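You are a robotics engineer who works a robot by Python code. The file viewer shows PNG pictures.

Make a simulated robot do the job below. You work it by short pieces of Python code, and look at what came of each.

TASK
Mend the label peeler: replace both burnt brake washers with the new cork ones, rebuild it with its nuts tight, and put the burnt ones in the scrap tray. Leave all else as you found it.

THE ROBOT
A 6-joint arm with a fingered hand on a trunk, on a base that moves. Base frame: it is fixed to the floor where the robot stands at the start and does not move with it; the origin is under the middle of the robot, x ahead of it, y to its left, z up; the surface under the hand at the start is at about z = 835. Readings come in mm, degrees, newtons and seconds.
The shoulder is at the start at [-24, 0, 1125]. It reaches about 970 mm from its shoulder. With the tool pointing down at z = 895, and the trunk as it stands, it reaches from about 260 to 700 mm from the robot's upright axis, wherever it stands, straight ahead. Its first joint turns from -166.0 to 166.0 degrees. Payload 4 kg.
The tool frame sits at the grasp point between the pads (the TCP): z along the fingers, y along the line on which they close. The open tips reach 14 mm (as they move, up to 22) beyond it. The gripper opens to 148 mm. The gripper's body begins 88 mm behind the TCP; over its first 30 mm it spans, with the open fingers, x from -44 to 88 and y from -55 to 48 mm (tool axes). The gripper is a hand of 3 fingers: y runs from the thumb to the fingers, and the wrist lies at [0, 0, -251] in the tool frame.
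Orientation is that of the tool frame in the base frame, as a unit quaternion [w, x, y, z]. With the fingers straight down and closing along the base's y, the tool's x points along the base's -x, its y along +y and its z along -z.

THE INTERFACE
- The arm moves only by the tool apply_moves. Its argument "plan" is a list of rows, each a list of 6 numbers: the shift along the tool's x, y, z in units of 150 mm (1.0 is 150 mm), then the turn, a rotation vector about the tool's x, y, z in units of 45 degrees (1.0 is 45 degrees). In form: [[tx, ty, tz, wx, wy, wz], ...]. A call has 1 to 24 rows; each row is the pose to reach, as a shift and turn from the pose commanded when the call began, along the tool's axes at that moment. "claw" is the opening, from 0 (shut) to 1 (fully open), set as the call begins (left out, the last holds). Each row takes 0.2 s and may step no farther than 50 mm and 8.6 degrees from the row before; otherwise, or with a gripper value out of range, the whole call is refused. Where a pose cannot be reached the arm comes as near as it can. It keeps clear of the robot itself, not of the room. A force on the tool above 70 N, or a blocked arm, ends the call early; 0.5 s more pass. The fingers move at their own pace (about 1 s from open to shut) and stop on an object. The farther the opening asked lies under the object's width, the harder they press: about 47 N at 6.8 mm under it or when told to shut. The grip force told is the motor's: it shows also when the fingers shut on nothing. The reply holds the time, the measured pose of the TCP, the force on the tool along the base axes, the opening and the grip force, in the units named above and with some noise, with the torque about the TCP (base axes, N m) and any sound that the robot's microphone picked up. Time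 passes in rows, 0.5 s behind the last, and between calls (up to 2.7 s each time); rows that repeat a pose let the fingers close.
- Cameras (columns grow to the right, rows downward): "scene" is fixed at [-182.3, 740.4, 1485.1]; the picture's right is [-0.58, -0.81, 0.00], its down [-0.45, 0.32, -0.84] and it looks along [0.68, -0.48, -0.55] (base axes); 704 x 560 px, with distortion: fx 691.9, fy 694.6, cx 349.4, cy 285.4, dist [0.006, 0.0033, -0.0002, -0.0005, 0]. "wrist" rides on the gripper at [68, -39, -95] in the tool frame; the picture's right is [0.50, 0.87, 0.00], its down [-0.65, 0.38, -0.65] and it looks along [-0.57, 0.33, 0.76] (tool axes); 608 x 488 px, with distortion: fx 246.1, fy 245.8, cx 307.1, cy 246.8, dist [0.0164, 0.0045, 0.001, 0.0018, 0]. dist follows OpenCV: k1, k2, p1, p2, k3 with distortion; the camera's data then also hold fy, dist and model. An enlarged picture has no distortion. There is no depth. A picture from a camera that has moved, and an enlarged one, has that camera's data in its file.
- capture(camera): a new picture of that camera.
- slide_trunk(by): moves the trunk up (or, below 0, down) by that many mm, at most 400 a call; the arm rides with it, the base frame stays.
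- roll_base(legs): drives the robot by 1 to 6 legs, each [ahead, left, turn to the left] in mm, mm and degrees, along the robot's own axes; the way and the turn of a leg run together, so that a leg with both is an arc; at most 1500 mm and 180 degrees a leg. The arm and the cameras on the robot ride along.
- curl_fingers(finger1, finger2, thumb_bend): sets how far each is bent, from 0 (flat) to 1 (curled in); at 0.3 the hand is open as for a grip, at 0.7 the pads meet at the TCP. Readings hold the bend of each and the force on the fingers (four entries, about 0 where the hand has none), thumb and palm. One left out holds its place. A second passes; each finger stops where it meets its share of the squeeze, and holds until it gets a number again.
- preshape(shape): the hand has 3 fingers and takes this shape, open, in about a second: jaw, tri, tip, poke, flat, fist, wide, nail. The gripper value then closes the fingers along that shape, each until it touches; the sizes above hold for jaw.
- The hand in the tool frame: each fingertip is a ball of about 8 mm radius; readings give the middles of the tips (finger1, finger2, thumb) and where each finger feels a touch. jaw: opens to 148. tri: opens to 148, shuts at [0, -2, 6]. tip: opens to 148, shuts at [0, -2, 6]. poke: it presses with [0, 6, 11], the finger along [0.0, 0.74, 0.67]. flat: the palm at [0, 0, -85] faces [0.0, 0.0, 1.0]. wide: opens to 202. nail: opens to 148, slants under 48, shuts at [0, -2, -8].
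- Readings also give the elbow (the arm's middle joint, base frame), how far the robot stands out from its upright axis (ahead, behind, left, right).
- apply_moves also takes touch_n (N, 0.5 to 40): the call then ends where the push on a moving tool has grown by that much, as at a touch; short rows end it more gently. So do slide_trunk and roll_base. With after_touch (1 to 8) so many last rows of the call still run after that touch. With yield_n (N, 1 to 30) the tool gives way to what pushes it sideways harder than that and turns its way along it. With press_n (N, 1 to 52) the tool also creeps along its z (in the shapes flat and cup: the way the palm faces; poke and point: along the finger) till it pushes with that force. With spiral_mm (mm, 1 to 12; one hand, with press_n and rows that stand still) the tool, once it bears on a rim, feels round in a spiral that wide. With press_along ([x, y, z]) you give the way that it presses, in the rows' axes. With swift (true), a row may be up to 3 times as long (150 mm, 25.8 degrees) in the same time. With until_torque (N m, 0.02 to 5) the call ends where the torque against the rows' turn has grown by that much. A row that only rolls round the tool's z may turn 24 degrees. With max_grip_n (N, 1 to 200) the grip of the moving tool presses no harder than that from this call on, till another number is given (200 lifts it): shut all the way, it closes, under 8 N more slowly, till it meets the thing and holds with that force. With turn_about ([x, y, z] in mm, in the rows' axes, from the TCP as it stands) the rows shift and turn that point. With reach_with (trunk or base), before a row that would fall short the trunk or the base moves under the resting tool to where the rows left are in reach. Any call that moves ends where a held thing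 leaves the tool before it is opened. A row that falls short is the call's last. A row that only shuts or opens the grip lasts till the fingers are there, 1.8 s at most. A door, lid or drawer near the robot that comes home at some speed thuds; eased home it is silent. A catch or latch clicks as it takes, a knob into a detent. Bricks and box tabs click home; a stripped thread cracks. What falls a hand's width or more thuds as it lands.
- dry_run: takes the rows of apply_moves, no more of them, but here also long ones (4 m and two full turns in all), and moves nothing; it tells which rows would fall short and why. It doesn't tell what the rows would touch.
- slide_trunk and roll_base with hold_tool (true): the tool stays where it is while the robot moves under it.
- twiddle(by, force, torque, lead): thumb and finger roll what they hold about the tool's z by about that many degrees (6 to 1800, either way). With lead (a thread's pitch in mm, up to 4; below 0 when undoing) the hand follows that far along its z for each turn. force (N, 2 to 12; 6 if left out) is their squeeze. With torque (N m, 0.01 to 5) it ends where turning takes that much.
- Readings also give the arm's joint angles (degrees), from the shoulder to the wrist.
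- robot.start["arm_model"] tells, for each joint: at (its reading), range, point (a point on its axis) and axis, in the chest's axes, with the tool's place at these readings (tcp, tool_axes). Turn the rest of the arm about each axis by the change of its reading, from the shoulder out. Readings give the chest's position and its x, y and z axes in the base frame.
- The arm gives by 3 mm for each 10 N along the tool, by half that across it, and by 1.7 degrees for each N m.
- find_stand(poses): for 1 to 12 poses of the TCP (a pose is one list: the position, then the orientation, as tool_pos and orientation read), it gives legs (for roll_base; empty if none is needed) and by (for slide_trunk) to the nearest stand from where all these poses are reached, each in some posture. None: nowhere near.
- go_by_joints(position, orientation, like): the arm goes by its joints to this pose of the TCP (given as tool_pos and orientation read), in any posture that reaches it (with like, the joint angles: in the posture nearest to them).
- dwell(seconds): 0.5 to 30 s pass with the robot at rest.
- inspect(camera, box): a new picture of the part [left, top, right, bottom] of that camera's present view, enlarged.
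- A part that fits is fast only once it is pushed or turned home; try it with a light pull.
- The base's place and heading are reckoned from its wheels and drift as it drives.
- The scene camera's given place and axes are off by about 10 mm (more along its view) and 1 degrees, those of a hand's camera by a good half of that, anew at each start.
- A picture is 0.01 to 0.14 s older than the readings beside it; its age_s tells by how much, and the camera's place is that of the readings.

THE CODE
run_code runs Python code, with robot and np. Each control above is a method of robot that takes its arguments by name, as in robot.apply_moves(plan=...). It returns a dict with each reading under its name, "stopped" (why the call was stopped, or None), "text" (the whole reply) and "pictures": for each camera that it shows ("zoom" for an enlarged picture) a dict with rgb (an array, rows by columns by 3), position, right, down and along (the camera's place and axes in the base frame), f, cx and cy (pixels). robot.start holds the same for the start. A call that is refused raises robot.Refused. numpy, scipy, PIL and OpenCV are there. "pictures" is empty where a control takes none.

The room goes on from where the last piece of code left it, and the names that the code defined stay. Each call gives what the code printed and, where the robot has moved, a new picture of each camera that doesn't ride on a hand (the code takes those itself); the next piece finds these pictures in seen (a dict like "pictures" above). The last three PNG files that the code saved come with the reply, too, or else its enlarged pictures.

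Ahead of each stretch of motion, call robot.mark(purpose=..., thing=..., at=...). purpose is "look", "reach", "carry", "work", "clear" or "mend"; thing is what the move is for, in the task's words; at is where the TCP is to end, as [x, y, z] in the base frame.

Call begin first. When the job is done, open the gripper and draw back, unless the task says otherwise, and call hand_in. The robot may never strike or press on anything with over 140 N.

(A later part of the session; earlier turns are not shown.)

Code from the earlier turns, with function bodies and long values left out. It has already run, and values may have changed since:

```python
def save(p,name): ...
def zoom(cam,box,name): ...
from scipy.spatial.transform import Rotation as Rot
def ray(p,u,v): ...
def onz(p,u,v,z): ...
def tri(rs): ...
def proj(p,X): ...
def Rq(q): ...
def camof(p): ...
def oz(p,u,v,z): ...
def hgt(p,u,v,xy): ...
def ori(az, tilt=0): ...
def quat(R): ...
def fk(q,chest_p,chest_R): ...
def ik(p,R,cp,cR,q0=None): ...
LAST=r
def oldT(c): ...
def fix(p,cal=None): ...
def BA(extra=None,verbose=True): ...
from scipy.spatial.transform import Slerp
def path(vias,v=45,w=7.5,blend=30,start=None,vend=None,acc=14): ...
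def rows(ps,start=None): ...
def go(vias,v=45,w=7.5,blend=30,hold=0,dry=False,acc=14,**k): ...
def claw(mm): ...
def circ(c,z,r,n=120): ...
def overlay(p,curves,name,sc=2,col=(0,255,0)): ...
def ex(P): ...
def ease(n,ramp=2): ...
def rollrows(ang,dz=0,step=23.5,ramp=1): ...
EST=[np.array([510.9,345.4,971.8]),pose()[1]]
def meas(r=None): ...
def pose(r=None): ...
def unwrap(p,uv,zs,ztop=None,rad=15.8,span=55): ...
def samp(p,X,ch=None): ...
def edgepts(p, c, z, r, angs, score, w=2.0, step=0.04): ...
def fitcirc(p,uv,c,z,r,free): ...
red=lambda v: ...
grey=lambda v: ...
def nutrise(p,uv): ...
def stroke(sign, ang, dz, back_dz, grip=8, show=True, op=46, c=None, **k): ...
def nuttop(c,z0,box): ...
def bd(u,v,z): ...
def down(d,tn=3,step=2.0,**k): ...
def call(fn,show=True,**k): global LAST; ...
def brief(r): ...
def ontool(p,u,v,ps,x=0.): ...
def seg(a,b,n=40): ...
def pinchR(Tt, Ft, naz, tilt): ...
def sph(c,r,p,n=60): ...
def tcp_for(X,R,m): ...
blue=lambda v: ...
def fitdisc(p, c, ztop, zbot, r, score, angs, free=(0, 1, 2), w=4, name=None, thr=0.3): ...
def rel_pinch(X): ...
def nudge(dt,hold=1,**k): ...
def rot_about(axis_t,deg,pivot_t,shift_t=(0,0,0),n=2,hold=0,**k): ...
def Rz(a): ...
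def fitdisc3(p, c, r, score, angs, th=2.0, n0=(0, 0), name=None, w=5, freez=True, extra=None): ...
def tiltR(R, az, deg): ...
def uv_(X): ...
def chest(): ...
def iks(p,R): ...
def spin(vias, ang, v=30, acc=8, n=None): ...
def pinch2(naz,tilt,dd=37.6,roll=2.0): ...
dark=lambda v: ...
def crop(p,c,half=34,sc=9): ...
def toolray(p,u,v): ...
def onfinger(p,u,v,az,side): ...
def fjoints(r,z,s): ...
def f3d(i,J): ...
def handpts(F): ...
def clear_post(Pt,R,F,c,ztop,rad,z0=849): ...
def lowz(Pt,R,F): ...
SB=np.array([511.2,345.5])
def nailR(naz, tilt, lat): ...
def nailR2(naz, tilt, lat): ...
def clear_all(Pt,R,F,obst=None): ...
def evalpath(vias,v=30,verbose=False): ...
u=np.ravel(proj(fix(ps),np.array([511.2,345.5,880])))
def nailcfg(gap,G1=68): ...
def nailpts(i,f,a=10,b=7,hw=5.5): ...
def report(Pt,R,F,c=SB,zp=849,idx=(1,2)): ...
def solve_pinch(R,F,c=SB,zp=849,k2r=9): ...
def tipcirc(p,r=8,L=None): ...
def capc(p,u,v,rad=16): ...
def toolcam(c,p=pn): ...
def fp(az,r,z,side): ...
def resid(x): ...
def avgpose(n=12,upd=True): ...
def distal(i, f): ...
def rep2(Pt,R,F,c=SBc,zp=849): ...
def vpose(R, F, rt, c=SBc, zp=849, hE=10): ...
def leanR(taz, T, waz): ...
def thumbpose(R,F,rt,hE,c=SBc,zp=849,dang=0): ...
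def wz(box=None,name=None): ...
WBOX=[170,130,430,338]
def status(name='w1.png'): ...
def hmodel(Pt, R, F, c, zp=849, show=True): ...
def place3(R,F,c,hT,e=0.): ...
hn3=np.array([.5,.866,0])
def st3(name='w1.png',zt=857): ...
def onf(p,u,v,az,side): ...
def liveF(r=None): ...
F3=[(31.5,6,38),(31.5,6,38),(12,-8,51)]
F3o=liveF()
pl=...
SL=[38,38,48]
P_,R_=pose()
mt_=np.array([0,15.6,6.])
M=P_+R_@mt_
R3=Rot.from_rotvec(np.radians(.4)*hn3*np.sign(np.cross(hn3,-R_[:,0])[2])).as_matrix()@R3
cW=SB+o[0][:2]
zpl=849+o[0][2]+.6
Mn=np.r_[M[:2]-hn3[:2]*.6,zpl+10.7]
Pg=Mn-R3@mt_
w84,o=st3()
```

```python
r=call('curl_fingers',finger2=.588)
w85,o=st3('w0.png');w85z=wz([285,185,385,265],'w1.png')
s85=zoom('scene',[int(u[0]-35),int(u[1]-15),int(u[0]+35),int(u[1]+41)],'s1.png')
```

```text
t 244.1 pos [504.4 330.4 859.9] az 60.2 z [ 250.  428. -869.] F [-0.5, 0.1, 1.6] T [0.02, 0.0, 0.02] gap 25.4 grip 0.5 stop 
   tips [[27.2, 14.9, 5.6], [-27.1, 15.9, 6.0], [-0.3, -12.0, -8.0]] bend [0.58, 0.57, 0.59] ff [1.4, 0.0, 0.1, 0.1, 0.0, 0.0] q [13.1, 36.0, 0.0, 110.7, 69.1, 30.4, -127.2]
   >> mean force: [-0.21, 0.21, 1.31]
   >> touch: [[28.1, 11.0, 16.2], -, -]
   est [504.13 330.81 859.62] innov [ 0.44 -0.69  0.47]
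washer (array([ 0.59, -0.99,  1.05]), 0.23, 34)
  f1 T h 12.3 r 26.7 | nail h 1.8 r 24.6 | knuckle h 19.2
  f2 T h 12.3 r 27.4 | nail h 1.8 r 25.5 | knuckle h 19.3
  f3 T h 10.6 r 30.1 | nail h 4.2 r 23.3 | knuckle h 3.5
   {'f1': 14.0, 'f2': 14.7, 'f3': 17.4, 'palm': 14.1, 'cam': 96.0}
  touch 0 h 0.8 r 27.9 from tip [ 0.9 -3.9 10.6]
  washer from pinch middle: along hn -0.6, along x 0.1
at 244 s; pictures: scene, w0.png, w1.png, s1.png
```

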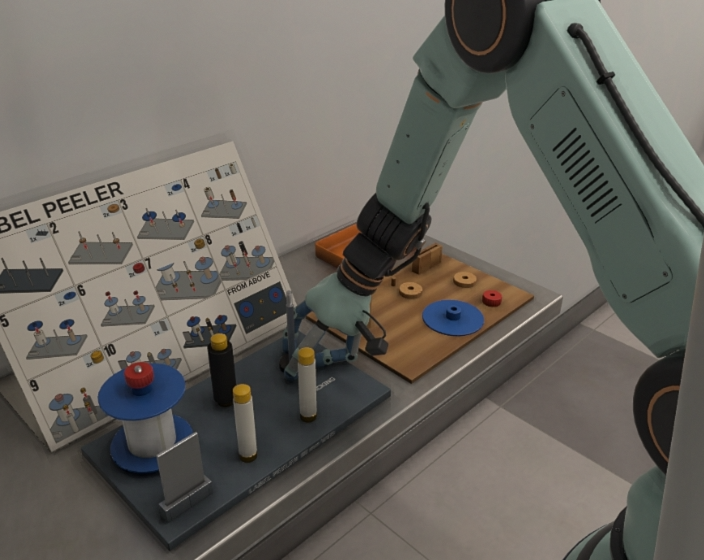

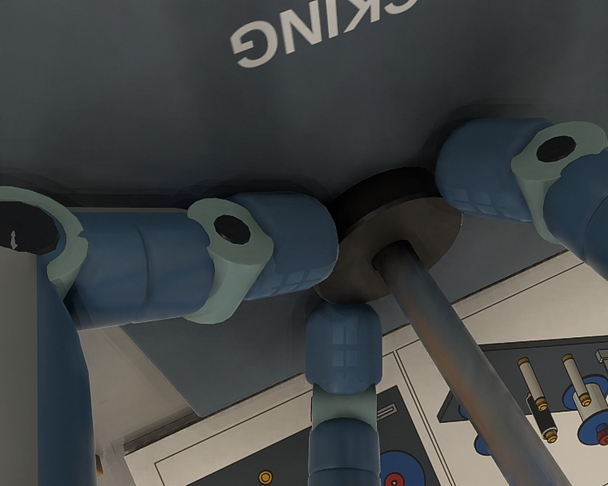

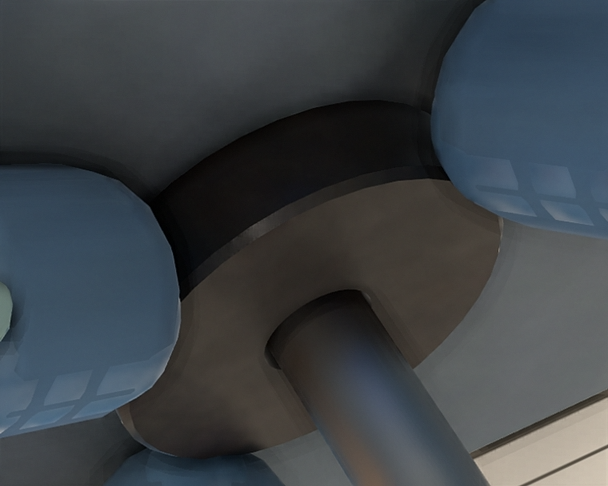

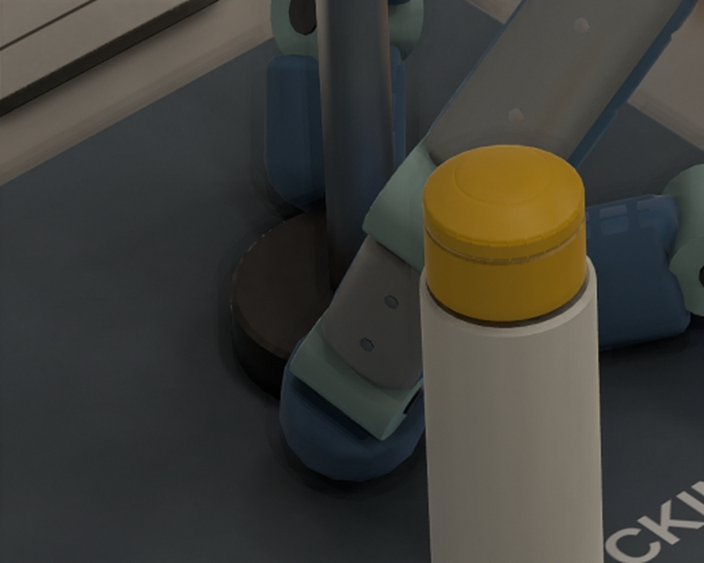

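```python
r=call('curl_fingers',finger1=.594,finger2=.599)
w86,o=st3('w0.png')
```

```text
t 245.0 pos [504.1 331.1 860.4] az 60.3 z [ 250.  430. -868.] F [-0.7, 2.1, 3.2] T [0.1, 0.0, 0.04] gap 23.8 grip 1.6 stop 
   tips [[24.6, 14.1, 6.2], [-27.2, 14.6, 5.6], [-0.3, -12.0, -8.0]] bend [0.59, 0.57, 0.59] ff [2.2, 0.0, 0.1, 0.0, 0.0, 0.0] q [13.1, 36.0, 0.0, 110.7, 69.1, 30.5, -127.1]
   >> mean force: [-0.36, 1.07, 2.45]
   >> touch: [[27.3, 10.0, 16.4], -, -]
   est [504.12 330.93 859.93] innov [-0.03  0.29  0.78]
washer (array([ 0.71, -1.48,  0.92]), 0.25, 31)
  f1 T h 11.6 r 24.8 | nail h 1.1 r 22.7 | knuckle h 18.5
  f2 T h 12.9 r 26.5 | nail h 2.5 r 24.6 | knuckle h 19.9
  f3 T h 11.0 r 29.6 | nail h 4.6 r 22.8 | knuckle h 3.9
   {'f1': 12.1, 'f2': 13.8, 'f3': 16.9, 'palm': 13.7, 'cam': 96.0}
  touch 0 h 0.6 r 27.5 from tip [ 2.7 -4.1 10.2]
  washer from pinch middle: along hn -0.2, along x 1.1
at 245 s; pictures: scene, w0.png
```

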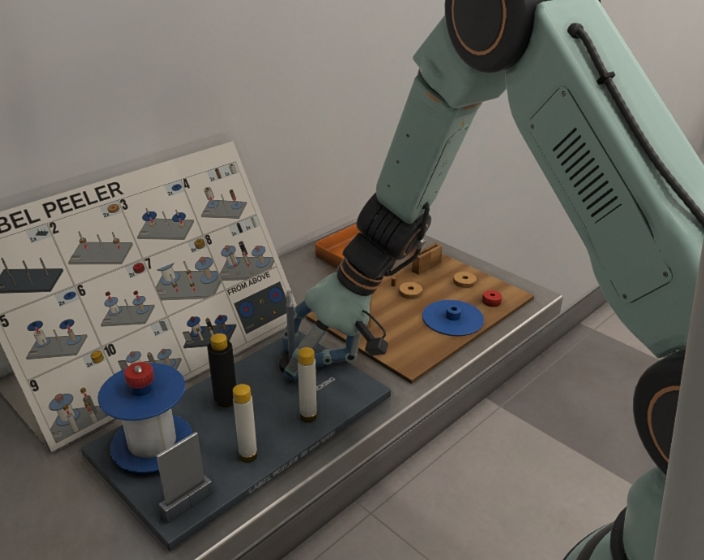

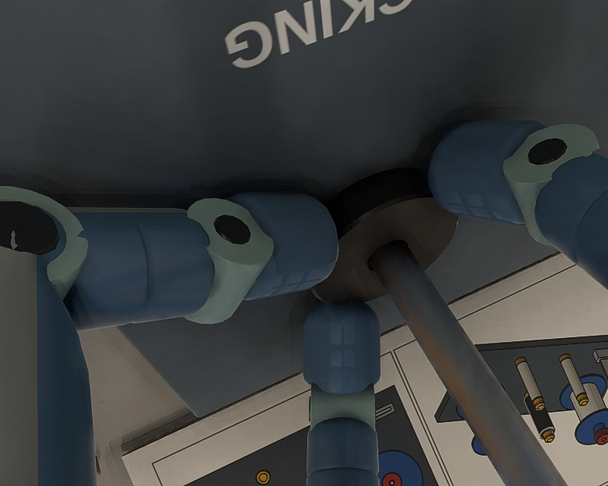

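```python
r=call('curl_fingers',finger2=.615)
w87,o=st3('w0.png');w87z=wz([285,185,385,265],'w1.png')
```

```text
t 246.3 pos [504.3 332.  860. ] az 60.3 z [ 254.  426. -868.] F [2.8, 0.9, 3.4] T [0.03, -0.07, -0.01] gap 25.6 grip 0.6 stop 
   tips [[26.6, 15.5, 5.8], [-24.7, 14.2, 7.2], [-0.3, -12.0, -8.0]] bend [0.58, 0.59, 0.59] ff [0.0, 2.0, 0.0, 0.1, 0.0, 0.0] q [13.1, 36.0, 0.0, 110.7, 69.4, 30.3, -127.4]
   >> mean force: [0.31, 1.27, 3.0]
   >> touch: [-, [-25.4, 10.7, 15.8], -]
   est [504.12 330.93 859.93] innov [0.18 1.07 0.07]
washer (array([-0.64, -0.8 ,  1.5 ]), 0.2, 29)
  f1 T h 11.9 r 25.4 | nail h 1.5 r 23.6 | knuckle h 18.8
  f2 T h 10.3 r 26.0 | nail h -0.1 r 24.1 | knuckle h 17.4
  f3 T h 10.4 r 29.6 | nail h 4.0 r 22.8 | knuckle h 3.3
   {'f1': 12.7, 'f2': 13.3, 'f3': 16.9, 'palm': 13.7, 'cam': 95.0}
  touch 1 h 1.1 r 26.8 from tip [-0.7 -3.5  8.6]
  washer from pinch middle: along hn -1.0, along x 0.3
at 247 s; pictures: scene, w0.png, w1.png
```

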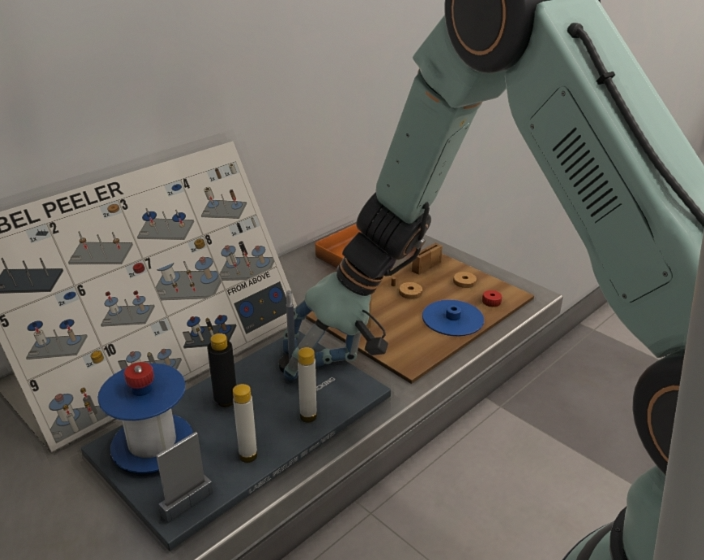

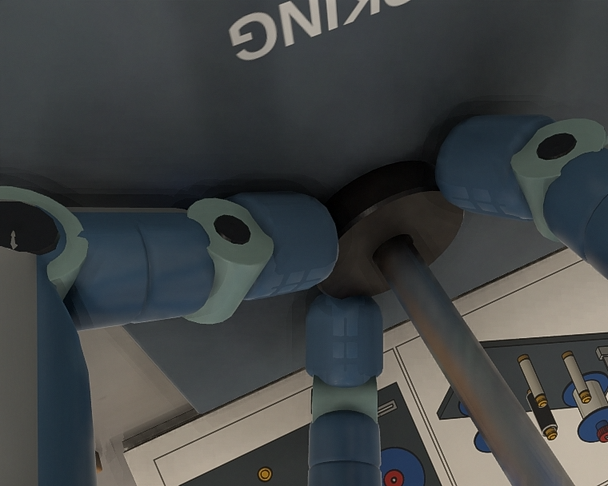

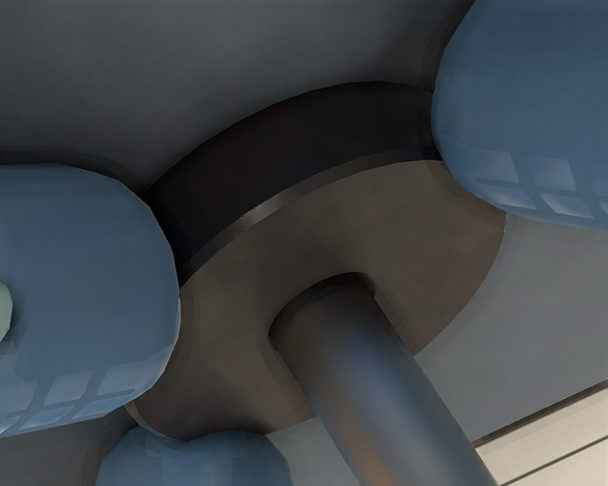

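```python
r=call('apply_moves',plan=[[float(x) for x in EST[1].T@[0,0,1.2]/150]+[0,0,0]])
r=call('curl_fingers',finger1=.618,finger2=.624)
w88,o=st3('w0.png');w88z=wz([285,185,385,265],'w1.png')
```

```text
t 247.2 pos [504.6 331.1 860.6] az 60.1 z [ 252.  427. -869.] F [3.2, -0.4, 1.2] T [0.02, -0.06, -0.03] gap 24.9 grip 0.2 stop 
   tips [[25.8, 14.7, 6.5], [-23.7, 13.2, 7.7], [-0.3, -12.0, -8.0]] bend [0.58, 0.6, 0.59] ff [0.0, 1.0, 0.1, 0.0, 0.0, 0.0] q [13.1, 35.9, 0.0, 110.7, 69.2, 30.3, -127.1]
   >> touch: [-, [-25.1, 7.4, 15.6], -]
   est [504.12 330.93 861.13] innov [ 0.48  0.17 -0.53]
t 248.6 pos [503.8 331.  861. ] az 60.2 z [ 252.  427. -868.] F [-0.5, -3.1, 7.9] T [0.18, -0.13, 0.01] gap 20.3 grip 0.1 stop 
   tips [[22.3, 12.3, 5.5], [-21.2, 12.4, 5.7], [-0.3, -12.0, -8.0]] bend [0.61, 0.61, 0.59] ff [0.1, 0.1, 0.0, 0.0, 0.0, 0.0] q [13.1, 35.8, 0.0, 110.7, 69.2, 30.4, -127.2]
   >> mean force: [1.63, -0.73, 2.98]
   est [504.12 330.93 861.13] innov [-0.32  0.07 -0.13]
washer (array([-0.21,  0.02,  1.16]), 0.24, 23)
  f1 T h 12.4 r 20.9 | nail h 2.0 r 18.1 | knuckle h 19.3
  f2 T h 12.2 r 22.7 | nail h 1.8 r 19.8 | knuckle h 19.2
  f3 T h 12.0 r 30.5 | nail h 5.6 r 23.7 | knuckle h 4.9
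   {'f1': 8.2, 'f2': 10.0, 'f3': 17.8, 'palm': 14.6, 'cam': 95.8}
  washer from pinch middle: along hn 2.6, along x 0.8
at 249 s; pictures: scene, w0.png, w1.png
```

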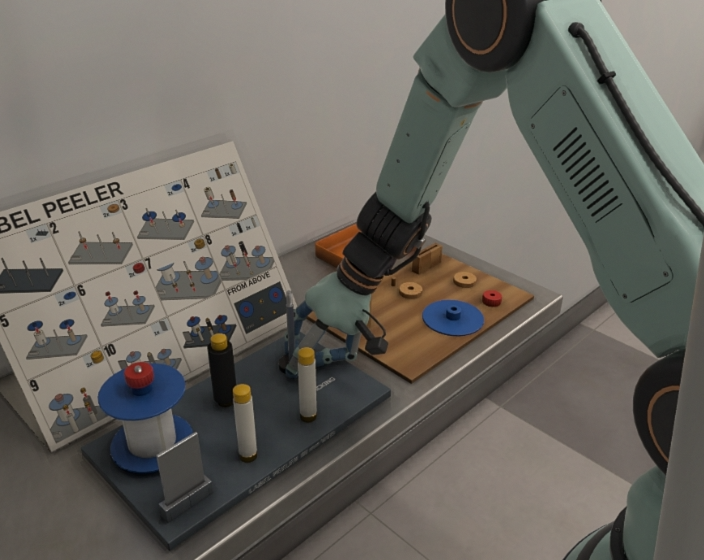

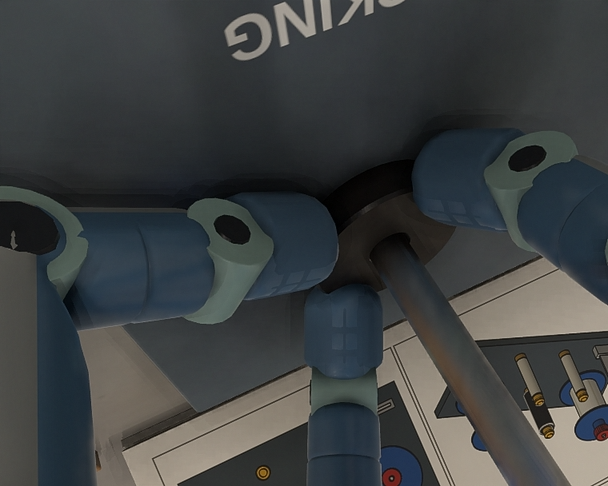

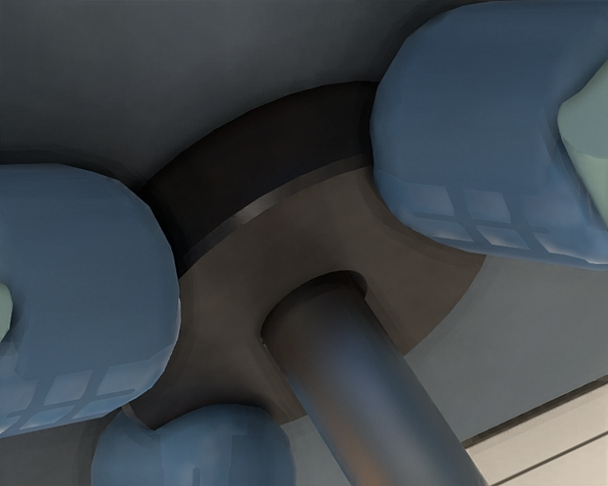

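```python
r=call('dwell',seconds=.5)
w89,o=st3('w0.png');w89z=wz([285,185,385,265],'w1.png');s89=zoom('scene',[int(u[0]-35),int(u[1]-15),int(u[0]+35),int(u[1]+41)],'s1.png')
```

```text
t 249.3 pos [503.8 330.7 861.4] az 60.2 z [ 252.  427. -868.] F [1.8, -0.3, 1.6] T [0.0, -0.02, -0.03] gap 20.4 grip 1.9 stop 
   tips [[22.2, 13.2, 5.8], [-21.4, 12.3, 7.0], [-0.3, -12.0, -8.0]] bend [0.61, 0.61, 0.59] ff [1.3, 3.1, 0.0, 0.0, 0.0, 0.0] q [13.1, 35.8, 0.0, 110.8, 69.2, 30.4, -127.2]
   >> mean force: [1.39, -0.49, 4.01]
   >> touch: [[18.2, 14.8, 13.8], [-17.5, 12.3, 10.5], -]
   est [504.12 330.93 861.13] innov [-0.32 -0.23  0.27]
washer (array([-0.33,  0.16,  0.97]), 0.21, 24)
  f1 T h 12.4 r 21.0 | nail h 2.0 r 18.3 | knuckle h 19.4
  f2 T h 11.3 r 22.9 | nail h 0.9 r 20.2 | knuckle h 18.3
  f3 T h 12.2 r 30.6 | nail h 5.8 r 23.8 | knuckle h 5.1
   {'f1': 8.3, 'f2': 10.2, 'f3': 17.9, 'palm': 14.6, 'cam': 95.7}
  touch 0 h 6.5 r 17.1 from tip [-4.   1.6  8. ]
  touch 1 h 8.2 r 19.0 from tip [3.9 0.  3.5]
  washer from pinch middle: along hn 1.9, along x 1.1
at 249 s; pictures: scene, w0.png, w1.png, s1.png
```

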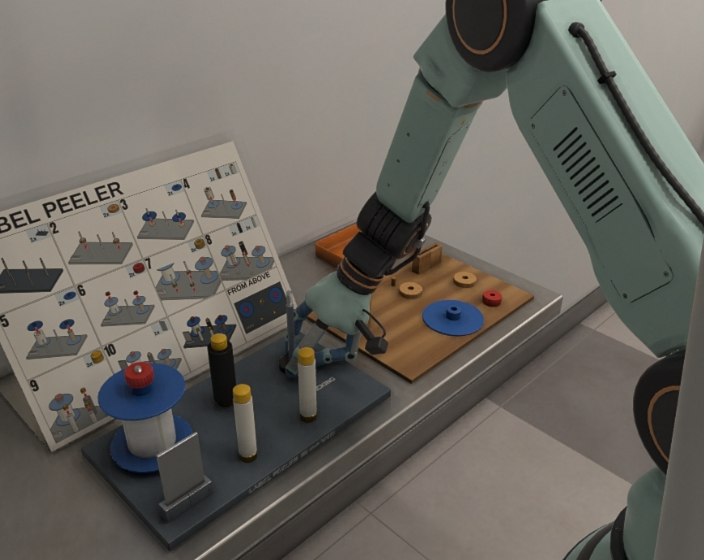

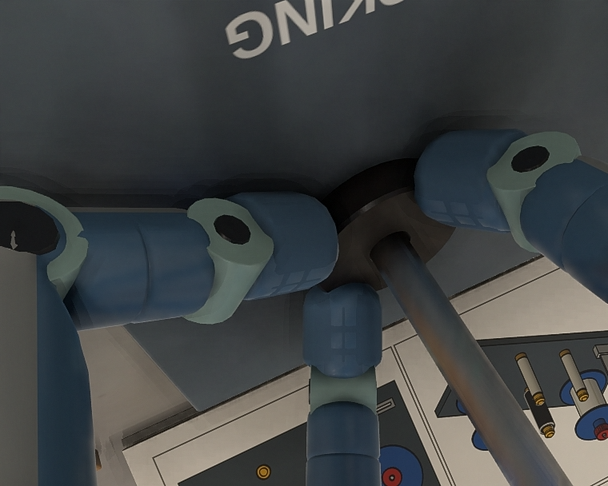

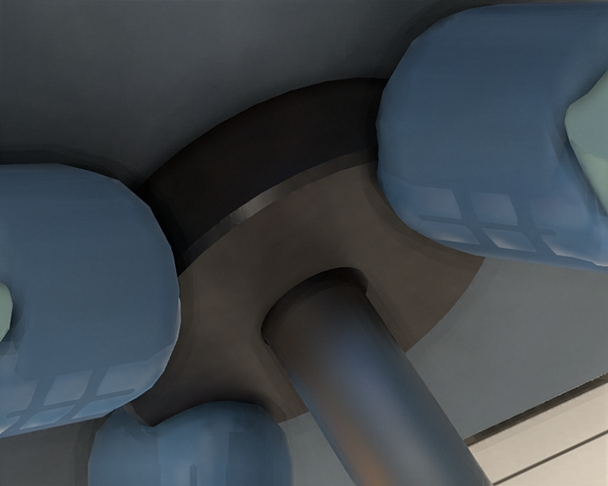

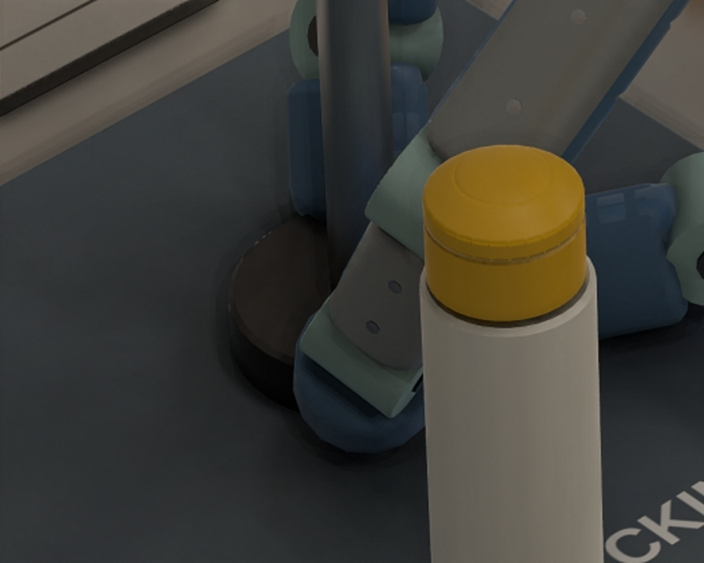

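```python
r=call('curl_fingers',finger1=.590,finger2=.592)
P_,R_=pose()
r=call('apply_moves',plan=rows([(P_+hn3*1.5-[0,0,.7],R_),(P_+hn3*1.5-[0,0,1.3],R_)]+[(P_+hn3*1.5-[0,0,1.3],R_)]))
w90,o=st3('w0.png');w90z=wz([285,185,385,265],'w1.png');s90=zoom('scene',[int(u[0]-35),int(u[1]-15),int(u[0]+35),int(u[1]+41)],'s1.png')
```

```text
t 250.2 pos [504.5 331.8 859.9] az 60.2 z [ 252.  427. -868.] F [-0.5, -0.3, 0.4] T [0.0, 0.01, 0.0] gap 23.3 grip 0.5 stop 
   tips [[24.4, 14.8, 5.4], [-24.3, 14.4, 6.2], [-0.3, -12.0, -8.0]] bend [0.59, 0.59, 0.59] ff [0.1, 0.0, 0.0, 0.0, 0.1, 0.0] q [13.0, 35.9, 0.0, 110.7, 69.0, 30.3, -127.0]
   >> mean force: [0.51, -0.17, 1.3]
   est [504.39 331.54 860.27] innov [ 0.38  0.87 -1.23]
t 251.3 pos [505.  332.2 860. ] az 60.2 z [ 252.  427. -868.] F [-0.1, -1.0, 2.6] T [0.08, 0.01, 0.0] gap 23.8 grip 0.7 stop 
   tips [[24.6, 14.3, 5.7], [-25.0, 15.7, 7.0], [-0.3, -12.0, -8.0]] bend [0.59, 0.58, 0.59] ff [1.0, 0.0, 0.0, 0.0, 0.0, 0.1] q [13.0, 36.0, 0.0, 110.6, 69.1, 30.3, -127.0]
   >> touch: [[26.9, 10.1, 15.9], -, -]
   est [505.14 332.84 858.97] innov [-0.14 -0.64  1.03]
washer (array([ 1.16,  1.42, -0.02]), 0.22, 29)
  f1 T h 12.0 r 23.9 | nail h 1.5 r 21.6 | knuckle h 18.9
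  f2 T h 11.4 r 26.3 | nail h 0.9 r 24.3 | knuckle h 18.4
  f3 T h 11.0 r 30.2 | nail h 4.6 r 23.4 | knuckle h 3.9
   {'f1': 11.2, 'f2': 13.6, 'f3': 17.5, 'palm': 14.3, 'cam': 95.9}
  touch 0 h 1.1 r 26.1 from tip [ 2.3 -4.2 10.2]
  washer from pinch middle: along hn -0.4, along x 0.9
at 251 s; pictures: scene, w0.png, w1.png, s1.png
```

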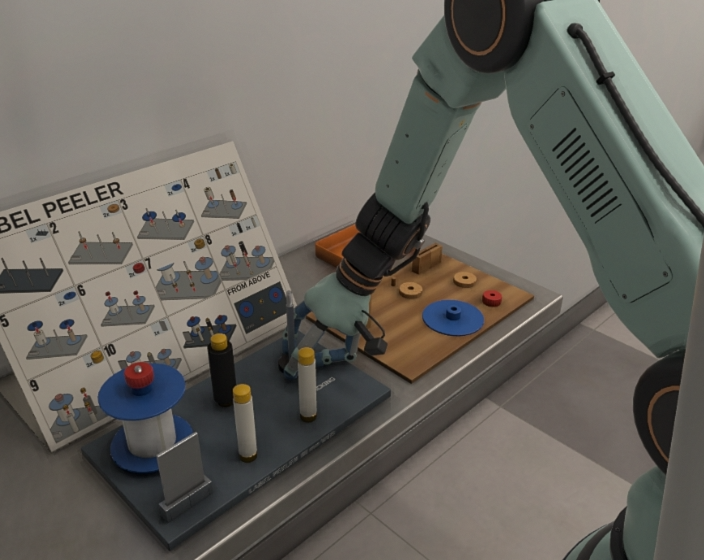

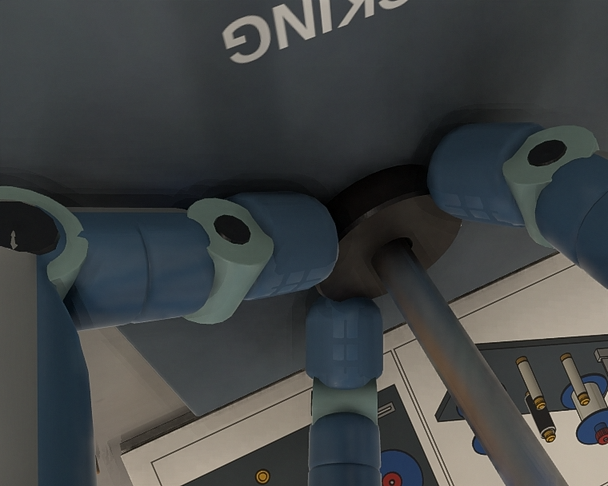

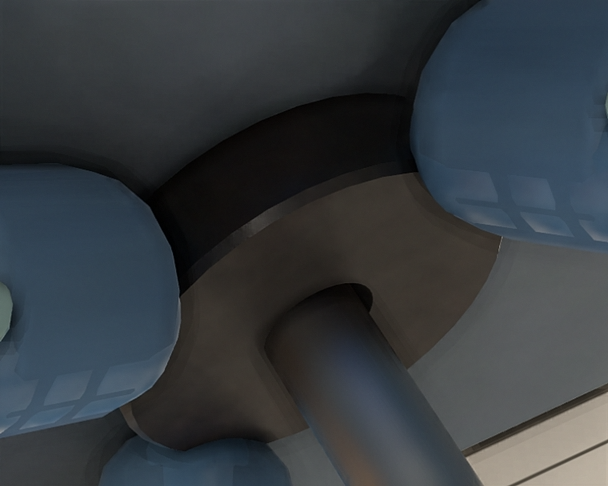

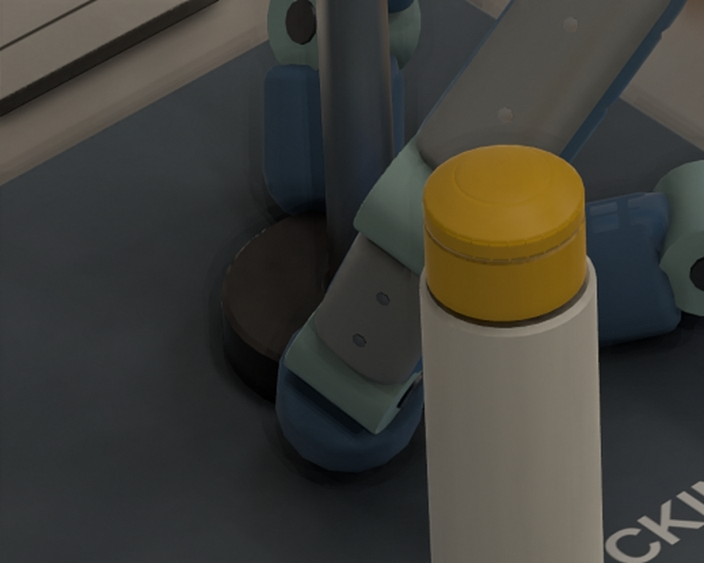

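```python
P_,R_=pose()
robot.mark(purpose='work',thing='burnt brake washer of the backing reel',at=[float(x) for x in P_+hn3*4+[0,0,11]])
r=call('apply_moves',plan=rows([(P_-hn3*.8+[0,0,7],R_),(P_+hn3*3.8+[0,0,11],R_)]))
w91=wz(WBOX,'w0.png');w91z=wz([285,185,385,265],'w1.png');s91=zoom('scene',[int(u[0]-35),int(u[1]-15),int(u[0]+35),int(u[1]+41)],'s1.png')
```

```text
t 252.2 pos [506.3 336.8 870.8] az 60.2 z [ 252.  427. -868.] F [-0.9, 0.4, -0.1] T [0.02, -0.01, 0.0] gap 22.6 grip 0.1 stop 
   tips [[23.9, 13.8, 5.3], [-24.3, 14.1, 6.3], [-0.3, -12.0, -8.0]] bend [0.59, 0.59, 0.59] ff [0.0, 0.0, 0.0, 0.1, 0.1, 0.1] q [12.5, 34.8, 0.0, 110.4, 67.1, 30.5, -124.2]
   est [506.74 336.4  870.3 ] innov [-0.74  0.67  0.83]
at 252 s; pictures: scene, w0.png, w1.png, s1.png
```

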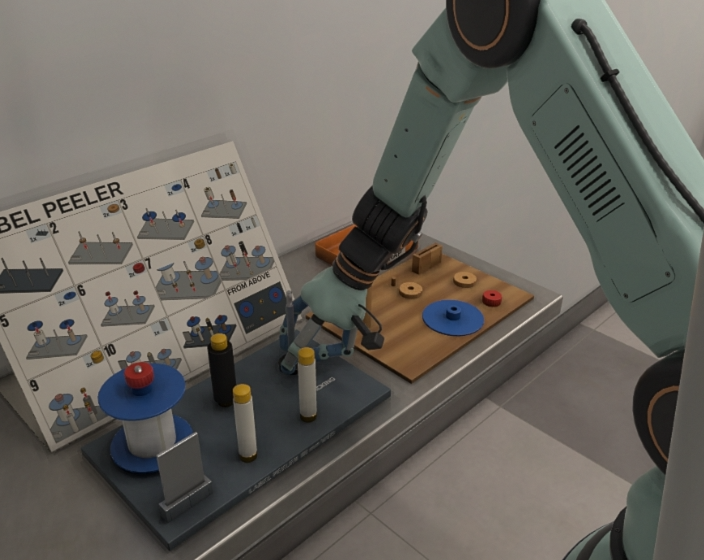

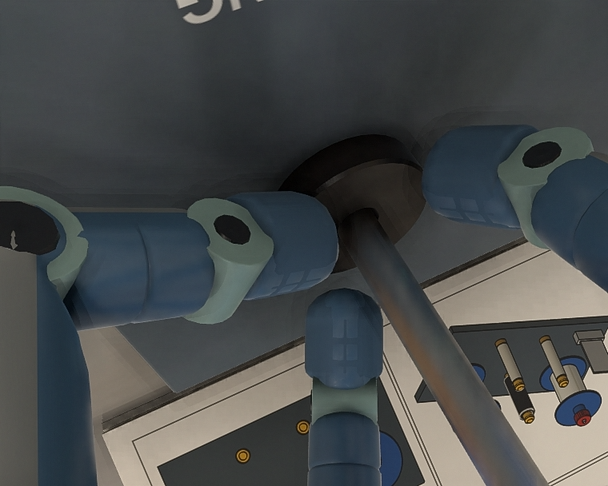

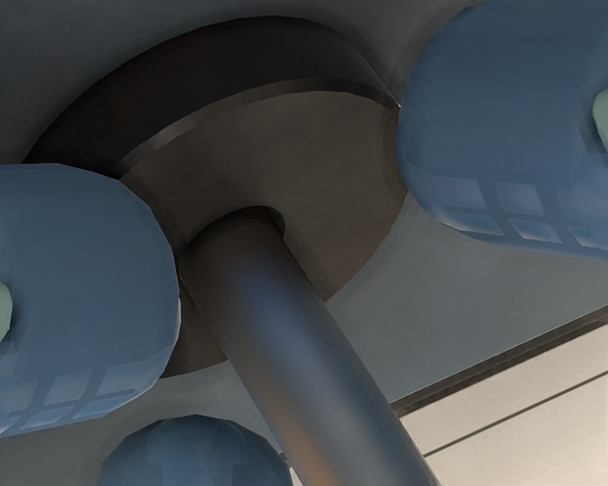

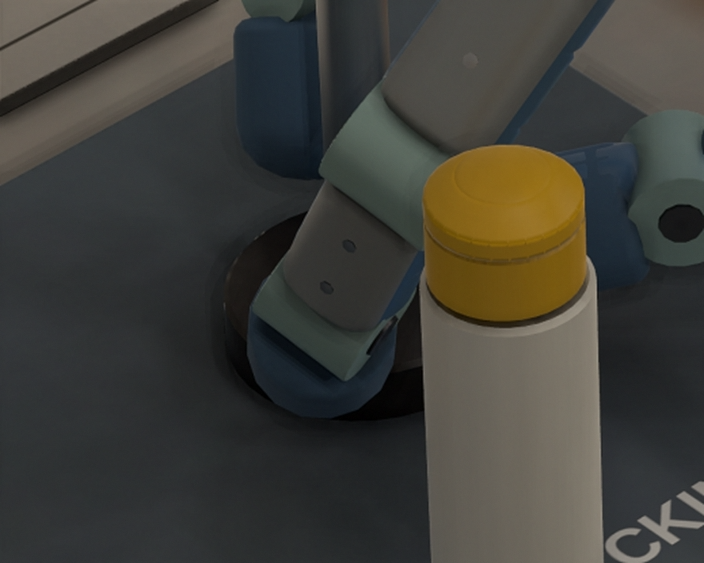

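```python
NA,NB_,NW=8.7,3.8,4.5
def corners(i,f):
    T,E,K,ax,do,et=distal(i,f);return T,K,[T+NA*ax+NB_*do+k*NW*et for k in (-1,1)]
def rep3(Pt,R,F,c,zp=849,idx=(0,1,2)):
    for i in idx:
        T,K,N=corners(i,F[i]);W=lambda X:Pt+R@X;rr=lambda X:np.hypot(*(W(X)[:2]-c));h=lambda X:W(X)[2]-zp
        an=lambda X:np.degrees(np.arctan2(*(W(X)[:2]-c)[::-1]));N=sorted(N,key=h)
        db=np.hypot(max(rr(T)-20,0),max(h(T)-8,0))
        print('  f%d T h %.1f r %.1f ball gap %.1f | low corner h %.1f r %.1f az %.0f | upper h %.1f r %.1f | knuckle h %.1f'%(i+1,h(T),rr(T),db-8,h(N[0]),rr(N[0]),an(N[0]),h(N[1]),rr(N[1]),h(K)-11.9))
    print('  ',clear_post(Pt,R,F,c,976.3,4.2))
def lowcorner(i,f,R):
    return min(corners(i,f)[2],key=lambda n:(R@n)[2])
def tweezer(F,naz,tilt,c,h=5,zp=849):
    R=pinchR(corners(2,F[2])[0],corners(0,F[0])[0],naz,tilt)[0]
    for it in range(2):
        a,b=lowcorner(2,F[2],R),lowcorner(0,F[0],R);R=pinchR(a,b,naz,tilt)[0]
    m=(a+b)/2;return np.r_[c,zp+h]-R@m,R,m,np.linalg.norm(a-b)
cW=np.array([511.5,346.2])
for naz in (45,60):
  for tilt in (28,32):
    for rt,rf in ((14.5,38),(18,35.5)):
        F=[(rf,6,36),(32,6,38),(rt,6,46)];Pt,R,m,S=tweezer(F,naz,tilt,cW)
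        print(naz,tilt,rt,rf,'span %.1f'%S,Pt,[ik(Pt+[0,0,z],R,*chest(),np.array(LAST['joint angles']))[0][4:].round() for z in (0,130)],clear_all(Pt,R,F));rep3(Pt,R,F,cW)
```

```text
45 28 14.5 38 span 40.8 [525.03 337.83 873.27] [array([  70.,   22., -153.]), array([  43.,   32., -123.])] [35.2, 115.1, 69.1, 64.7]
  f1 T h 15.4 r 21.7 ball gap -0.4 | low corner h 5.0 r 20.4 az 135 | upper h 9.1 r 23.6 | knuckle h 18.4
  f2 T h 33.2 r 41.9 ball gap 25.4 | low corner h 23.9 r 46.4 az 6 | upper h 25.2 r 43.7 | knuckle h 43.2
  f3 T h 13.9 r 25.4 ball gap -0.1 | low corner h 5.0 r 20.4 az -45 | upper h 7.8 r 27.6 | knuckle h 10.1
   {'f1': 9.0, 'f2': 13.2, 'f3': 12.7, 'palm': -5.4, 'cam': 85.3}
45 28 18 35.5 span 40.9 [523.83 341.5  874.22] [array([  71.,   22., -157.]), array([  43.,   32., -126.])] [33.3, 114.3, 69.3, 66.4]
  f1 T h 15.4 r 22.0 ball gap -0.4 | low corner h 5.0 r 20.4 az 135 | upper h 9.1 r 24.2 | knuckle h 17.9
  f2 T h 34.5 r 40.7 ball gap 25.6 | low corner h 25.3 r 45.3 az 13 | upper h 26.3 r 43.1 | knuckle h 44.6
  f3 T h 14.0 r 25.2 ball gap -0.0 | low corner h 5.0 r 20.4 az -45 | upper h 8.0 r 27.2 | knuckle h 10.7
   {'f1': 9.3, 'f2': 6.7, 'f3': 12.5, 'palm': -6.0, 'cam': 84.8}
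45 32 14.5 38 span 40.8 [524.08 336.87 873.47] [array([  84.,   25., -167.]), array([  54.,   31., -134.])] [33.9, 116.1, 70.0, 61.5]
  f1 T h 15.3 r 21.7 ball gap -0.5 | low corner h 5.0 r 20.4 az 135 | upper h 9.7 r 23.5 | knuckle h 17.5
  f2 T h 35.5 r 40.3 ball gap 26.1 | low corner h 26.3 r 45.3 az 5 | upper h 27.8 r 42.3 | knuckle h 45.6
  f3 T h 13.6 r 25.4 ball gap -0.2 | low corner h 5.0 r 20.4 az -45 | upper h 8.2 r 27.6 | knuckle h 8.6
   {'f1': 9.0, 'f2': 14.5, 'f3': 12.7, 'palm': 2.3, 'cam': 90.1}
45 32 18 35.5 span 40.9 [522.82 340.5  874.54] [array([  84.,   24., -172.]), array([  53.,   31., -138.])] [32.1, 115.3, 69.8, 65.3]
  f1 T h 15.3 r 22.1 ball gap -0.4 | low corner h 5.0 r 20.4 az 135 | upper h 9.6 r 24.1 | knuckle h 16.9
  f2 T h 36.9 r 38.8 ball gap 26.5 | low corner h 27.9 r 44.0 az 12 | upper h 29.1 r 41.6 | knuckle h 47.2
  f3 T h 13.8 r 25.3 ball gap -0.1 | low corner h 5.0 r 20.4 az -45 | upper h 8.4 r 27.2 | knuckle h 9.2
   {'f1': 9.4, 'f2': 7.8, 'f3': 12.6, 'palm': -0.1, 'cam': 89.6}
60 28 14.5 38 span 40.8 [526.74 341.61 873.27] [array([  58.,   31., -155.]), array([  42.,   42., -135.])] [40.4, 126.5, 74.2, 58.0]
  f1 T h 15.4 r 21.7 ball gap -0.4 | low corner h 5.0 r 20.4 az 150 | upper h 9.1 r 23.6 | knuckle h 18.4
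  f2 T h 33.2 r 41.9 ball gap 25.4 | low corner h 23.9 r 46.4 az 21 | upper h 25.2 r 43.7 | knuckle h 43.2
  f3 T h 13.9 r 25.4 ball gap -0.1 | low corner h 5.0 r 20.4 az -30 | upper h 7.8 r 27.6 | knuckle h 10.1
   {'f1': 9.0, 'f2': 13.2, 'f3': 12.7, 'palm': -5.4, 'cam': 85.3}
60 28 18 35.5 span 40.9 [524.63 344.85 874.22] [array([  58.,   31., -160.]), array([  42.,   42., -139.])] [39.2, 126.3, 74.1, 61.9]
  f1 T h 15.4 r 22.0 ball gap -0.4 | low corner h 5.0 r 20.4 az 150 | upper h 9.1 r 24.2 | knuckle h 17.9
  f2 T h 34.5 r 40.7 ball gap 25.6 | low corner h 25.3 r 45.3 az 28 | upper h 26.3 r 43.1 | knuckle h 44.6
  f3 T h 14.0 r 25.2 ball gap -0.0 | low corner h 5.0 r 20.4 az -30 | upper h 8.0 r 27.2 | knuckle h 10.7
   {'f1': 9.3, 'f2': 6.7, 'f3': 12.5, 'palm': -6.0, 'cam': 84.8}
60 32 14.5 38 span 40.8 [526.06 340.44 873.47] [array([  67.,   33., -165.]), array([  49.,   42., -143.])] [40.7, 128.4, 74.8, 52.9]
  f1 T h 15.3 r 21.7 ball gap -0.5 | low corner h 5.0 r 20.4 az 150 | upper h 9.7 r 23.5 | knuckle h 17.5
  f2 T h 35.5 r 40.3 ball gap 26.1 | low corner h 26.3 r 45.3 az 20 | upper h 27.8 r 42.3 | knuckle h 45.6
  f3 T h 13.6 r 25.4 ball gap -0.2 | low corner h 5.0 r 20.4 az -30 | upper h 8.2 r 27.6 | knuckle h 8.6
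   {'f1': 9.0, 'f2': 14.5, 'f3': 12.7, 'palm': 2.3, 'cam': 90.1}
60 32 18 35.5 span 40.9 [523.92 343.62 874.54] [array([  67.,   33., -169.]), array([  49.,   42., -147.])] [39.6, 128.2, 74.8, 56.8]
  f1 T h 15.3 r 22.1 ball gap -0.4 | low corner h 5.0 r 20.4 az 150 | upper h 9.6 r 24.1 | knuckle h 16.9
  f2 T h 36.9 r 38.8 ball gap 26.5 | low corner h 27.9 r 44.0 az 27 | upper h 29.1 r 41.6 | knuckle h 47.2
  f3 T h 13.8 r 25.3 ball gap -0.1 | low corner h 5.0 r 20.4 az -30 | upper h 8.4 r 27.2 | knuckle h 9.2
   {'f1': 9.4, 'f2': 7.8, 'f3': 12.6, 'palm': -0.1, 'cam': 89.6}
at 252 s; pictures: none, as the robot has not moved
```

```python
def tweezer2(F,naz,tilt,c,h=5,zp=849):
    R=pinchR(corners(1,F[1])[0],corners(2,F[2])[0],naz,tilt)[0]
    for it in range(2):
        a,b=lowcorner(1,F[1],R),lowcorner(2,F[2],R);R=pinchR(a,b,naz,tilt)[0]
    m=(a+b)/2;return np.r_[c,zp+h]-R@m,R,m,np.linalg.norm(a-b)
q_=np.array(LAST['joint angles'])
F=[(30,6,38),(38,6,36),(14.5,6,46)]
for naz in (60,75,85):
    Pt,R,m,S=tweezer2(F,naz,34,cW)
    print(naz,'span %.1f'%S,Pt,[ik(Pt+[0,0,z],R,*chest(),q_)[0][4:].round() for z in (0,130)],clear_all(Pt,R,F),np.degrees(Rot.from_matrix(R@pose()[1].T).magnitude()));rep3(Pt,R,F,cW)
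for naz in (-15,0,20,40,60):
    for c_ in ((700,70),(690,90)):
        Pt,R,m,S=tweezer2(F,naz,34,np.array(c_),zp=865);print(naz,c_,ik(Pt,R,*chest(),q_))
```

```text
60 span 40.8 [498.89 355.34 873.54] [array([ 78.,  32., -92.]), array([ 56.,  39., -65.])] [-6.4, 89.3, 43.1, 75.0] 42.518701592697944
  f1 T h 35.5 r 37.8 ball gap 24.8 | low corner h 26.5 r 43.2 az 102 | upper h 28.0 r 40.0 | knuckle h 45.7
  f2 T h 15.3 r 21.8 ball gap -0.5 | low corner h 5.0 r 20.4 az -30 | upper h 9.9 r 23.5 | knuckle h 17.0
  f3 T h 13.5 r 25.5 ball gap -0.2 | low corner h 5.0 r 20.4 az 150 | upper h 8.3 r 27.6 | knuckle h 7.8
   {'f1': 14.9, 'f2': 9.1, 'f3': 12.8, 'palm': 6.3, 'cam': 76.8}
75 span 40.8 [496.96 351.77 873.54] [array([ 62.,  41., -91.]), array([ 49.,  50., -73.])] [17.2, 113.6, 47.4, 62.9] 30.83891333468172
  f1 T h 35.5 r 37.8 ball gap 24.8 | low corner h 26.5 r 43.2 az 117 | upper h 28.0 r 40.0 | knuckle h 45.7
  f2 T h 15.3 r 21.8 ball gap -0.5 | low corner h 5.0 r 20.4 az -15 | upper h 9.9 r 23.5 | knuckle h 17.0
  f3 T h 13.5 r 25.5 ball gap -0.2 | low corner h 5.0 r 20.4 az 165 | upper h 8.3 r 27.6 | knuckle h 7.8
   {'f1': 14.9, 'f2': 9.1, 'f3': 12.8, 'palm': 6.3, 'cam': 76.8}
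85 span 40.8 [496.21 349.16 873.54] [array([ 54.,  47., -91.]), array([ 44.,  57., -77.])] [34.3, 113.9, 52.3, 54.3] 25.032327862544737
  f1 T h 35.5 r 37.8 ball gap 24.8 | low corner h 26.5 r 43.2 az 127 | upper h 28.0 r 40.0 | knuckle h 45.7
  f2 T h 15.3 r 21.8 ball gap -0.5 | low corner h 5.0 r 20.4 az -5 | upper h 9.9 r 23.5 | knuckle h 17.0
  f3 T h 13.5 r 25.5 ball gap -0.2 | low corner h 5.0 r 20.4 az 175 | upper h 8.3 r 27.6 | knuckle h 7.8
   {'f1': 14.9, 'f2': 9.1, 'f3': 12.8, 'palm': 6.3, 'cam': 76.8}
-15 (700, 70) (array([21.66, 49.34,  0.  , 75.5 ,  3.82, 14.15, 41.54]), np.float64(3.4464960752767323e-13))
-15 (690, 90) (array([  18.9 ,   47.11,    0.  ,   80.89,  164.  ,  -10.57, -116.97]), np.float64(11.924945386070158))
0 (700, 70) (array([25.05, 49.56,  0.  , 75.41, 38.43, 18.7 , -6.8 ]), np.float64(3.4405605680908326e-13))
0 (690, 90) (array([23.49, 47.45,  0.  , 79.82, 40.95, 16.12, -8.48]), np.float64(2.8969660183919835e-13))
20 (700, 70) (array([ 29.18,  52.41,   0.  ,  69.76,  49.02,  33.09, -35.31]), np.float64(3.9417625658149753e-13))
20 (690, 90) (array([ 27.77,  49.96,   0.  ,  74.89,  51.92,  30.48, -37.8 ]), np.float64(4.447475213039647e-12))
40 (700, 70) (array([ 32.19,  58.47,   0.  ,  57.17,  46.01,  50.52, -48.76]), np.float64(2.896000288846987e-13))
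40 (690, 90) (array([ 30.93,  55.31,   0.  ,  63.75,  48.11,  47.37, -51.07]), np.float64(3.0688066128272273e-13))
60 (700, 70) (array([ 33.73,  70.65,   0.  ,  31.64,  40.25,  72.45, -55.77]), np.float64(2.8177374893774506e-13))
60 (690, 90) (array([ 32.59,  64.69,   0.  ,  44.03,  41.81,  66.88, -59.38]), np.float64(4.795337528348066e-13))
at 252 s; pictures: none, as the robot has not moved
```

```python
Fg=[(31,6,38),(38,6,36),(14.5,6,46)];Fo=[(31,6,38),(44,6,30),(18.5,6,44)]
Pg,RG,mG,S=tweezer2(Fg,85,33.5,cW);rep3(Pg,RG,Fo,cW)
P_,R_=pose();P1=P_-hn3*4+[0,0,15];rep3(P1,R_,Fo,cW)
for p_,Rk in path([(Pg+[0,0,13],RG)],14,7,30,acc=8,start=(P1,R_)): print(p_,clear_post(p_,Rk,Fo,cW,976.3,4.2),lowz(p_,Rk,Fo)['f3'],lowz(p_,Rk,Fo)['f2'])
robot.mark(purpose='reach',thing='burnt brake washer of the backing reel',at=[float(x) for x in Pg])
r=go([(P1,R_)],v=12,acc=10)
r=call('curl_fingers',finger1=.58,finger2=.515,thumb_bend=.643)
```

```text
f1 T h 35.8 r 38.8 ball gap 25.5 | low corner h 26.7 r 44.1 az 126 | upper h 28.3 r 41.0 | knuckle h 45.9
  f2 T h 14.6 r 27.7 ball gap 2.2 | low corner h 4.2 r 27.3 az -8 | upper h 9.1 r 29.8 | knuckle h 17.8
  f3 T h 11.9 r 28.6 ball gap 1.4 | low corner h 3.2 r 23.5 az -179 | upper h 6.5 r 30.1 | knuckle h 7.1
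   {'f1': 14.8, 'f2': 15.0, 'f3': 15.9, 'palm': 5.3, 'cam': 76.4}
  f1 T h 38.6 r 26.1 ball gap 23.2 | low corner h 28.3 r 27.8 az 145 | upper h 32.2 r 25.0 | knuckle h 45.5
  f2 T h 42.2 r 39.5 ball gap 31.4 | low corner h 32.2 r 42.6 az -18 | upper h 36.0 r 40.3 | knuckle h 50.1
  f3 T h 21.9 r 28.0 ball gap 8.0 | low corner h 14.6 r 22.1 az -129 | upper h 14.7 r 22.5 | knuckle h 16.3
   {'f1': 13.4, 'f2': 26.8, 'f3': 15.3, 'palm': 15.2, 'cam': 95.1}
[503.56 335.22 885.47] {'f1': 15.2, 'f2': 25.6, 'f3': 14.0, 'palm': 14.0, 'cam': 92.7} 862.6 880.8
[501.46 339.25 885.77] {'f1': 18.3, 'f2': 23.1, 'f3': 12.8, 'palm': 11.9, 'cam': 88.4} 863.2 877.2
[499.28 343.44 886.09] {'f1': 21.6, 'f2': 20.0, 'f3': 13.0, 'palm': 10.1, 'cam': 83.6} 864.0 873.5
[497.26 347.34 886.38] {'f1': 17.2, 'f2': 16.8, 'f3': 14.6, 'palm': 8.7, 'cam': 78.9} 864.9 869.9
[496.22 349.33 886.53] {'f1': 14.8, 'f2': 15.0, 'f3': 15.9, 'palm': 7.9, 'cam': 76.5} 865.4 868.1
t 253.0 pos [503.3 331.2 884.8] az 60.2 z [ 252.  427. -868.] F [0.2, -0.1, 1.0] T [0.04, 0.02, 0.02] gap 23.0 grip 0.0 stop 
   tips [[24.7, 13.8, 6.5], [-24.3, 14.1, 6.3], [-0.3, -12.0, -8.0]] bend [0.59, 0.59, 0.59] ff [0.1, 0.0, 0.1, 0.1, 0.1, 0.0] q [13.1, 32.8, 0.0, 111.0, 64.7, 31.4, -122.0]
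   est [503.73 331.72 884.95] innov [-1.44 -1.73 -0.5 ]
t 254.2 pos [503.4 331.2 884.8] az 60.2 z [ 252.  427. -868.] F [0.6, 0.8, -0.2] T [-0.02, -0.03, 0.05] gap 25.5 grip 0.1 stop 
   tips [[27.2, 15.9, 6.4], [-37.6, 21.1, 5.6], [-0.5, -13.1, 1.0]] bend [0.57, 0.51, 0.64] ff [0.1, 0.1, 0.0, 0.1, 0.0, 0.1] q [13.1, 32.8, 0.0, 111.0, 64.7, 31.4, -122.0]
   >> mean force: [0.04, -0.12, -0.23]
   est [503.6  331.51 884.89] innov [-0.33 -0.52 -0.15]
at 254 s; pictures: scene
```

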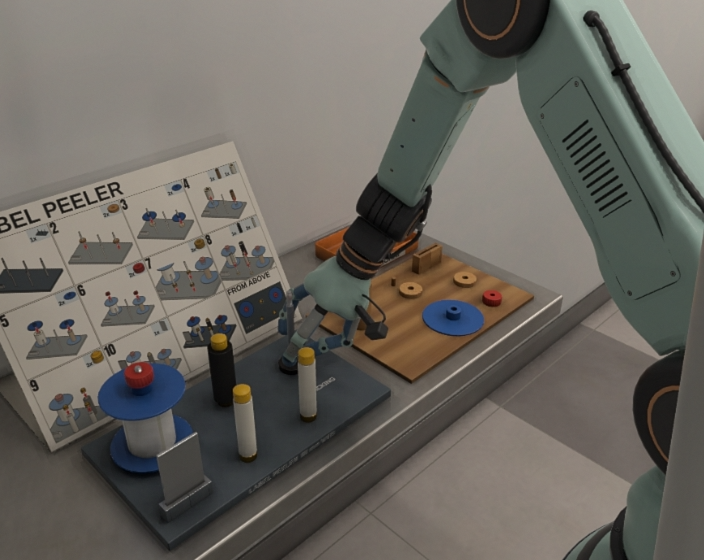

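```python
r=go([(Pg+[0,0,13],RG,3),(Pg+[0,0,9],RG)],v=14,w=7,acc=8,hold=1)
w92=wz(WBOX,'w0.png');s92=zoom('scene',[int(u[0]-40),int(u[1]-25),int(u[0]+50),int(u[1]+47)],'s1.png')
o=fitdisc(w92,SB,857,849,20,dark,np.arange(0,360,8),free=(0,1,2),name='w1.png');print(o)
```

```text
t 255.7 pos [497.2 350.3 883.1] az 37.6 z [  53.  552. -832.] F [0.7, 0.3, 0.1] T [0.0, -0.04, 0.02] gap 29.5 grip 0.1 stop 
   tips [[27.2, 15.9, 6.4], [-37.6, 21.1, 5.6], [0.0, -18.7, 6.1]] bend [0.57, 0.51, 0.64] ff [0.0, 0.1, 0.0, 0.0, 0.0, 0.0] q [14.1, 38.2, 0.0, 101.5, 52.5, 46.9, -90.0]
   est [496.91 350.01 882.93] innov [0.98 0.97 0.57]
(array([ 0.31,  0.81, -0.29]), 0.19, 24)
at 256 s; pictures: scene, w0.png, s1.png, w1.png
```

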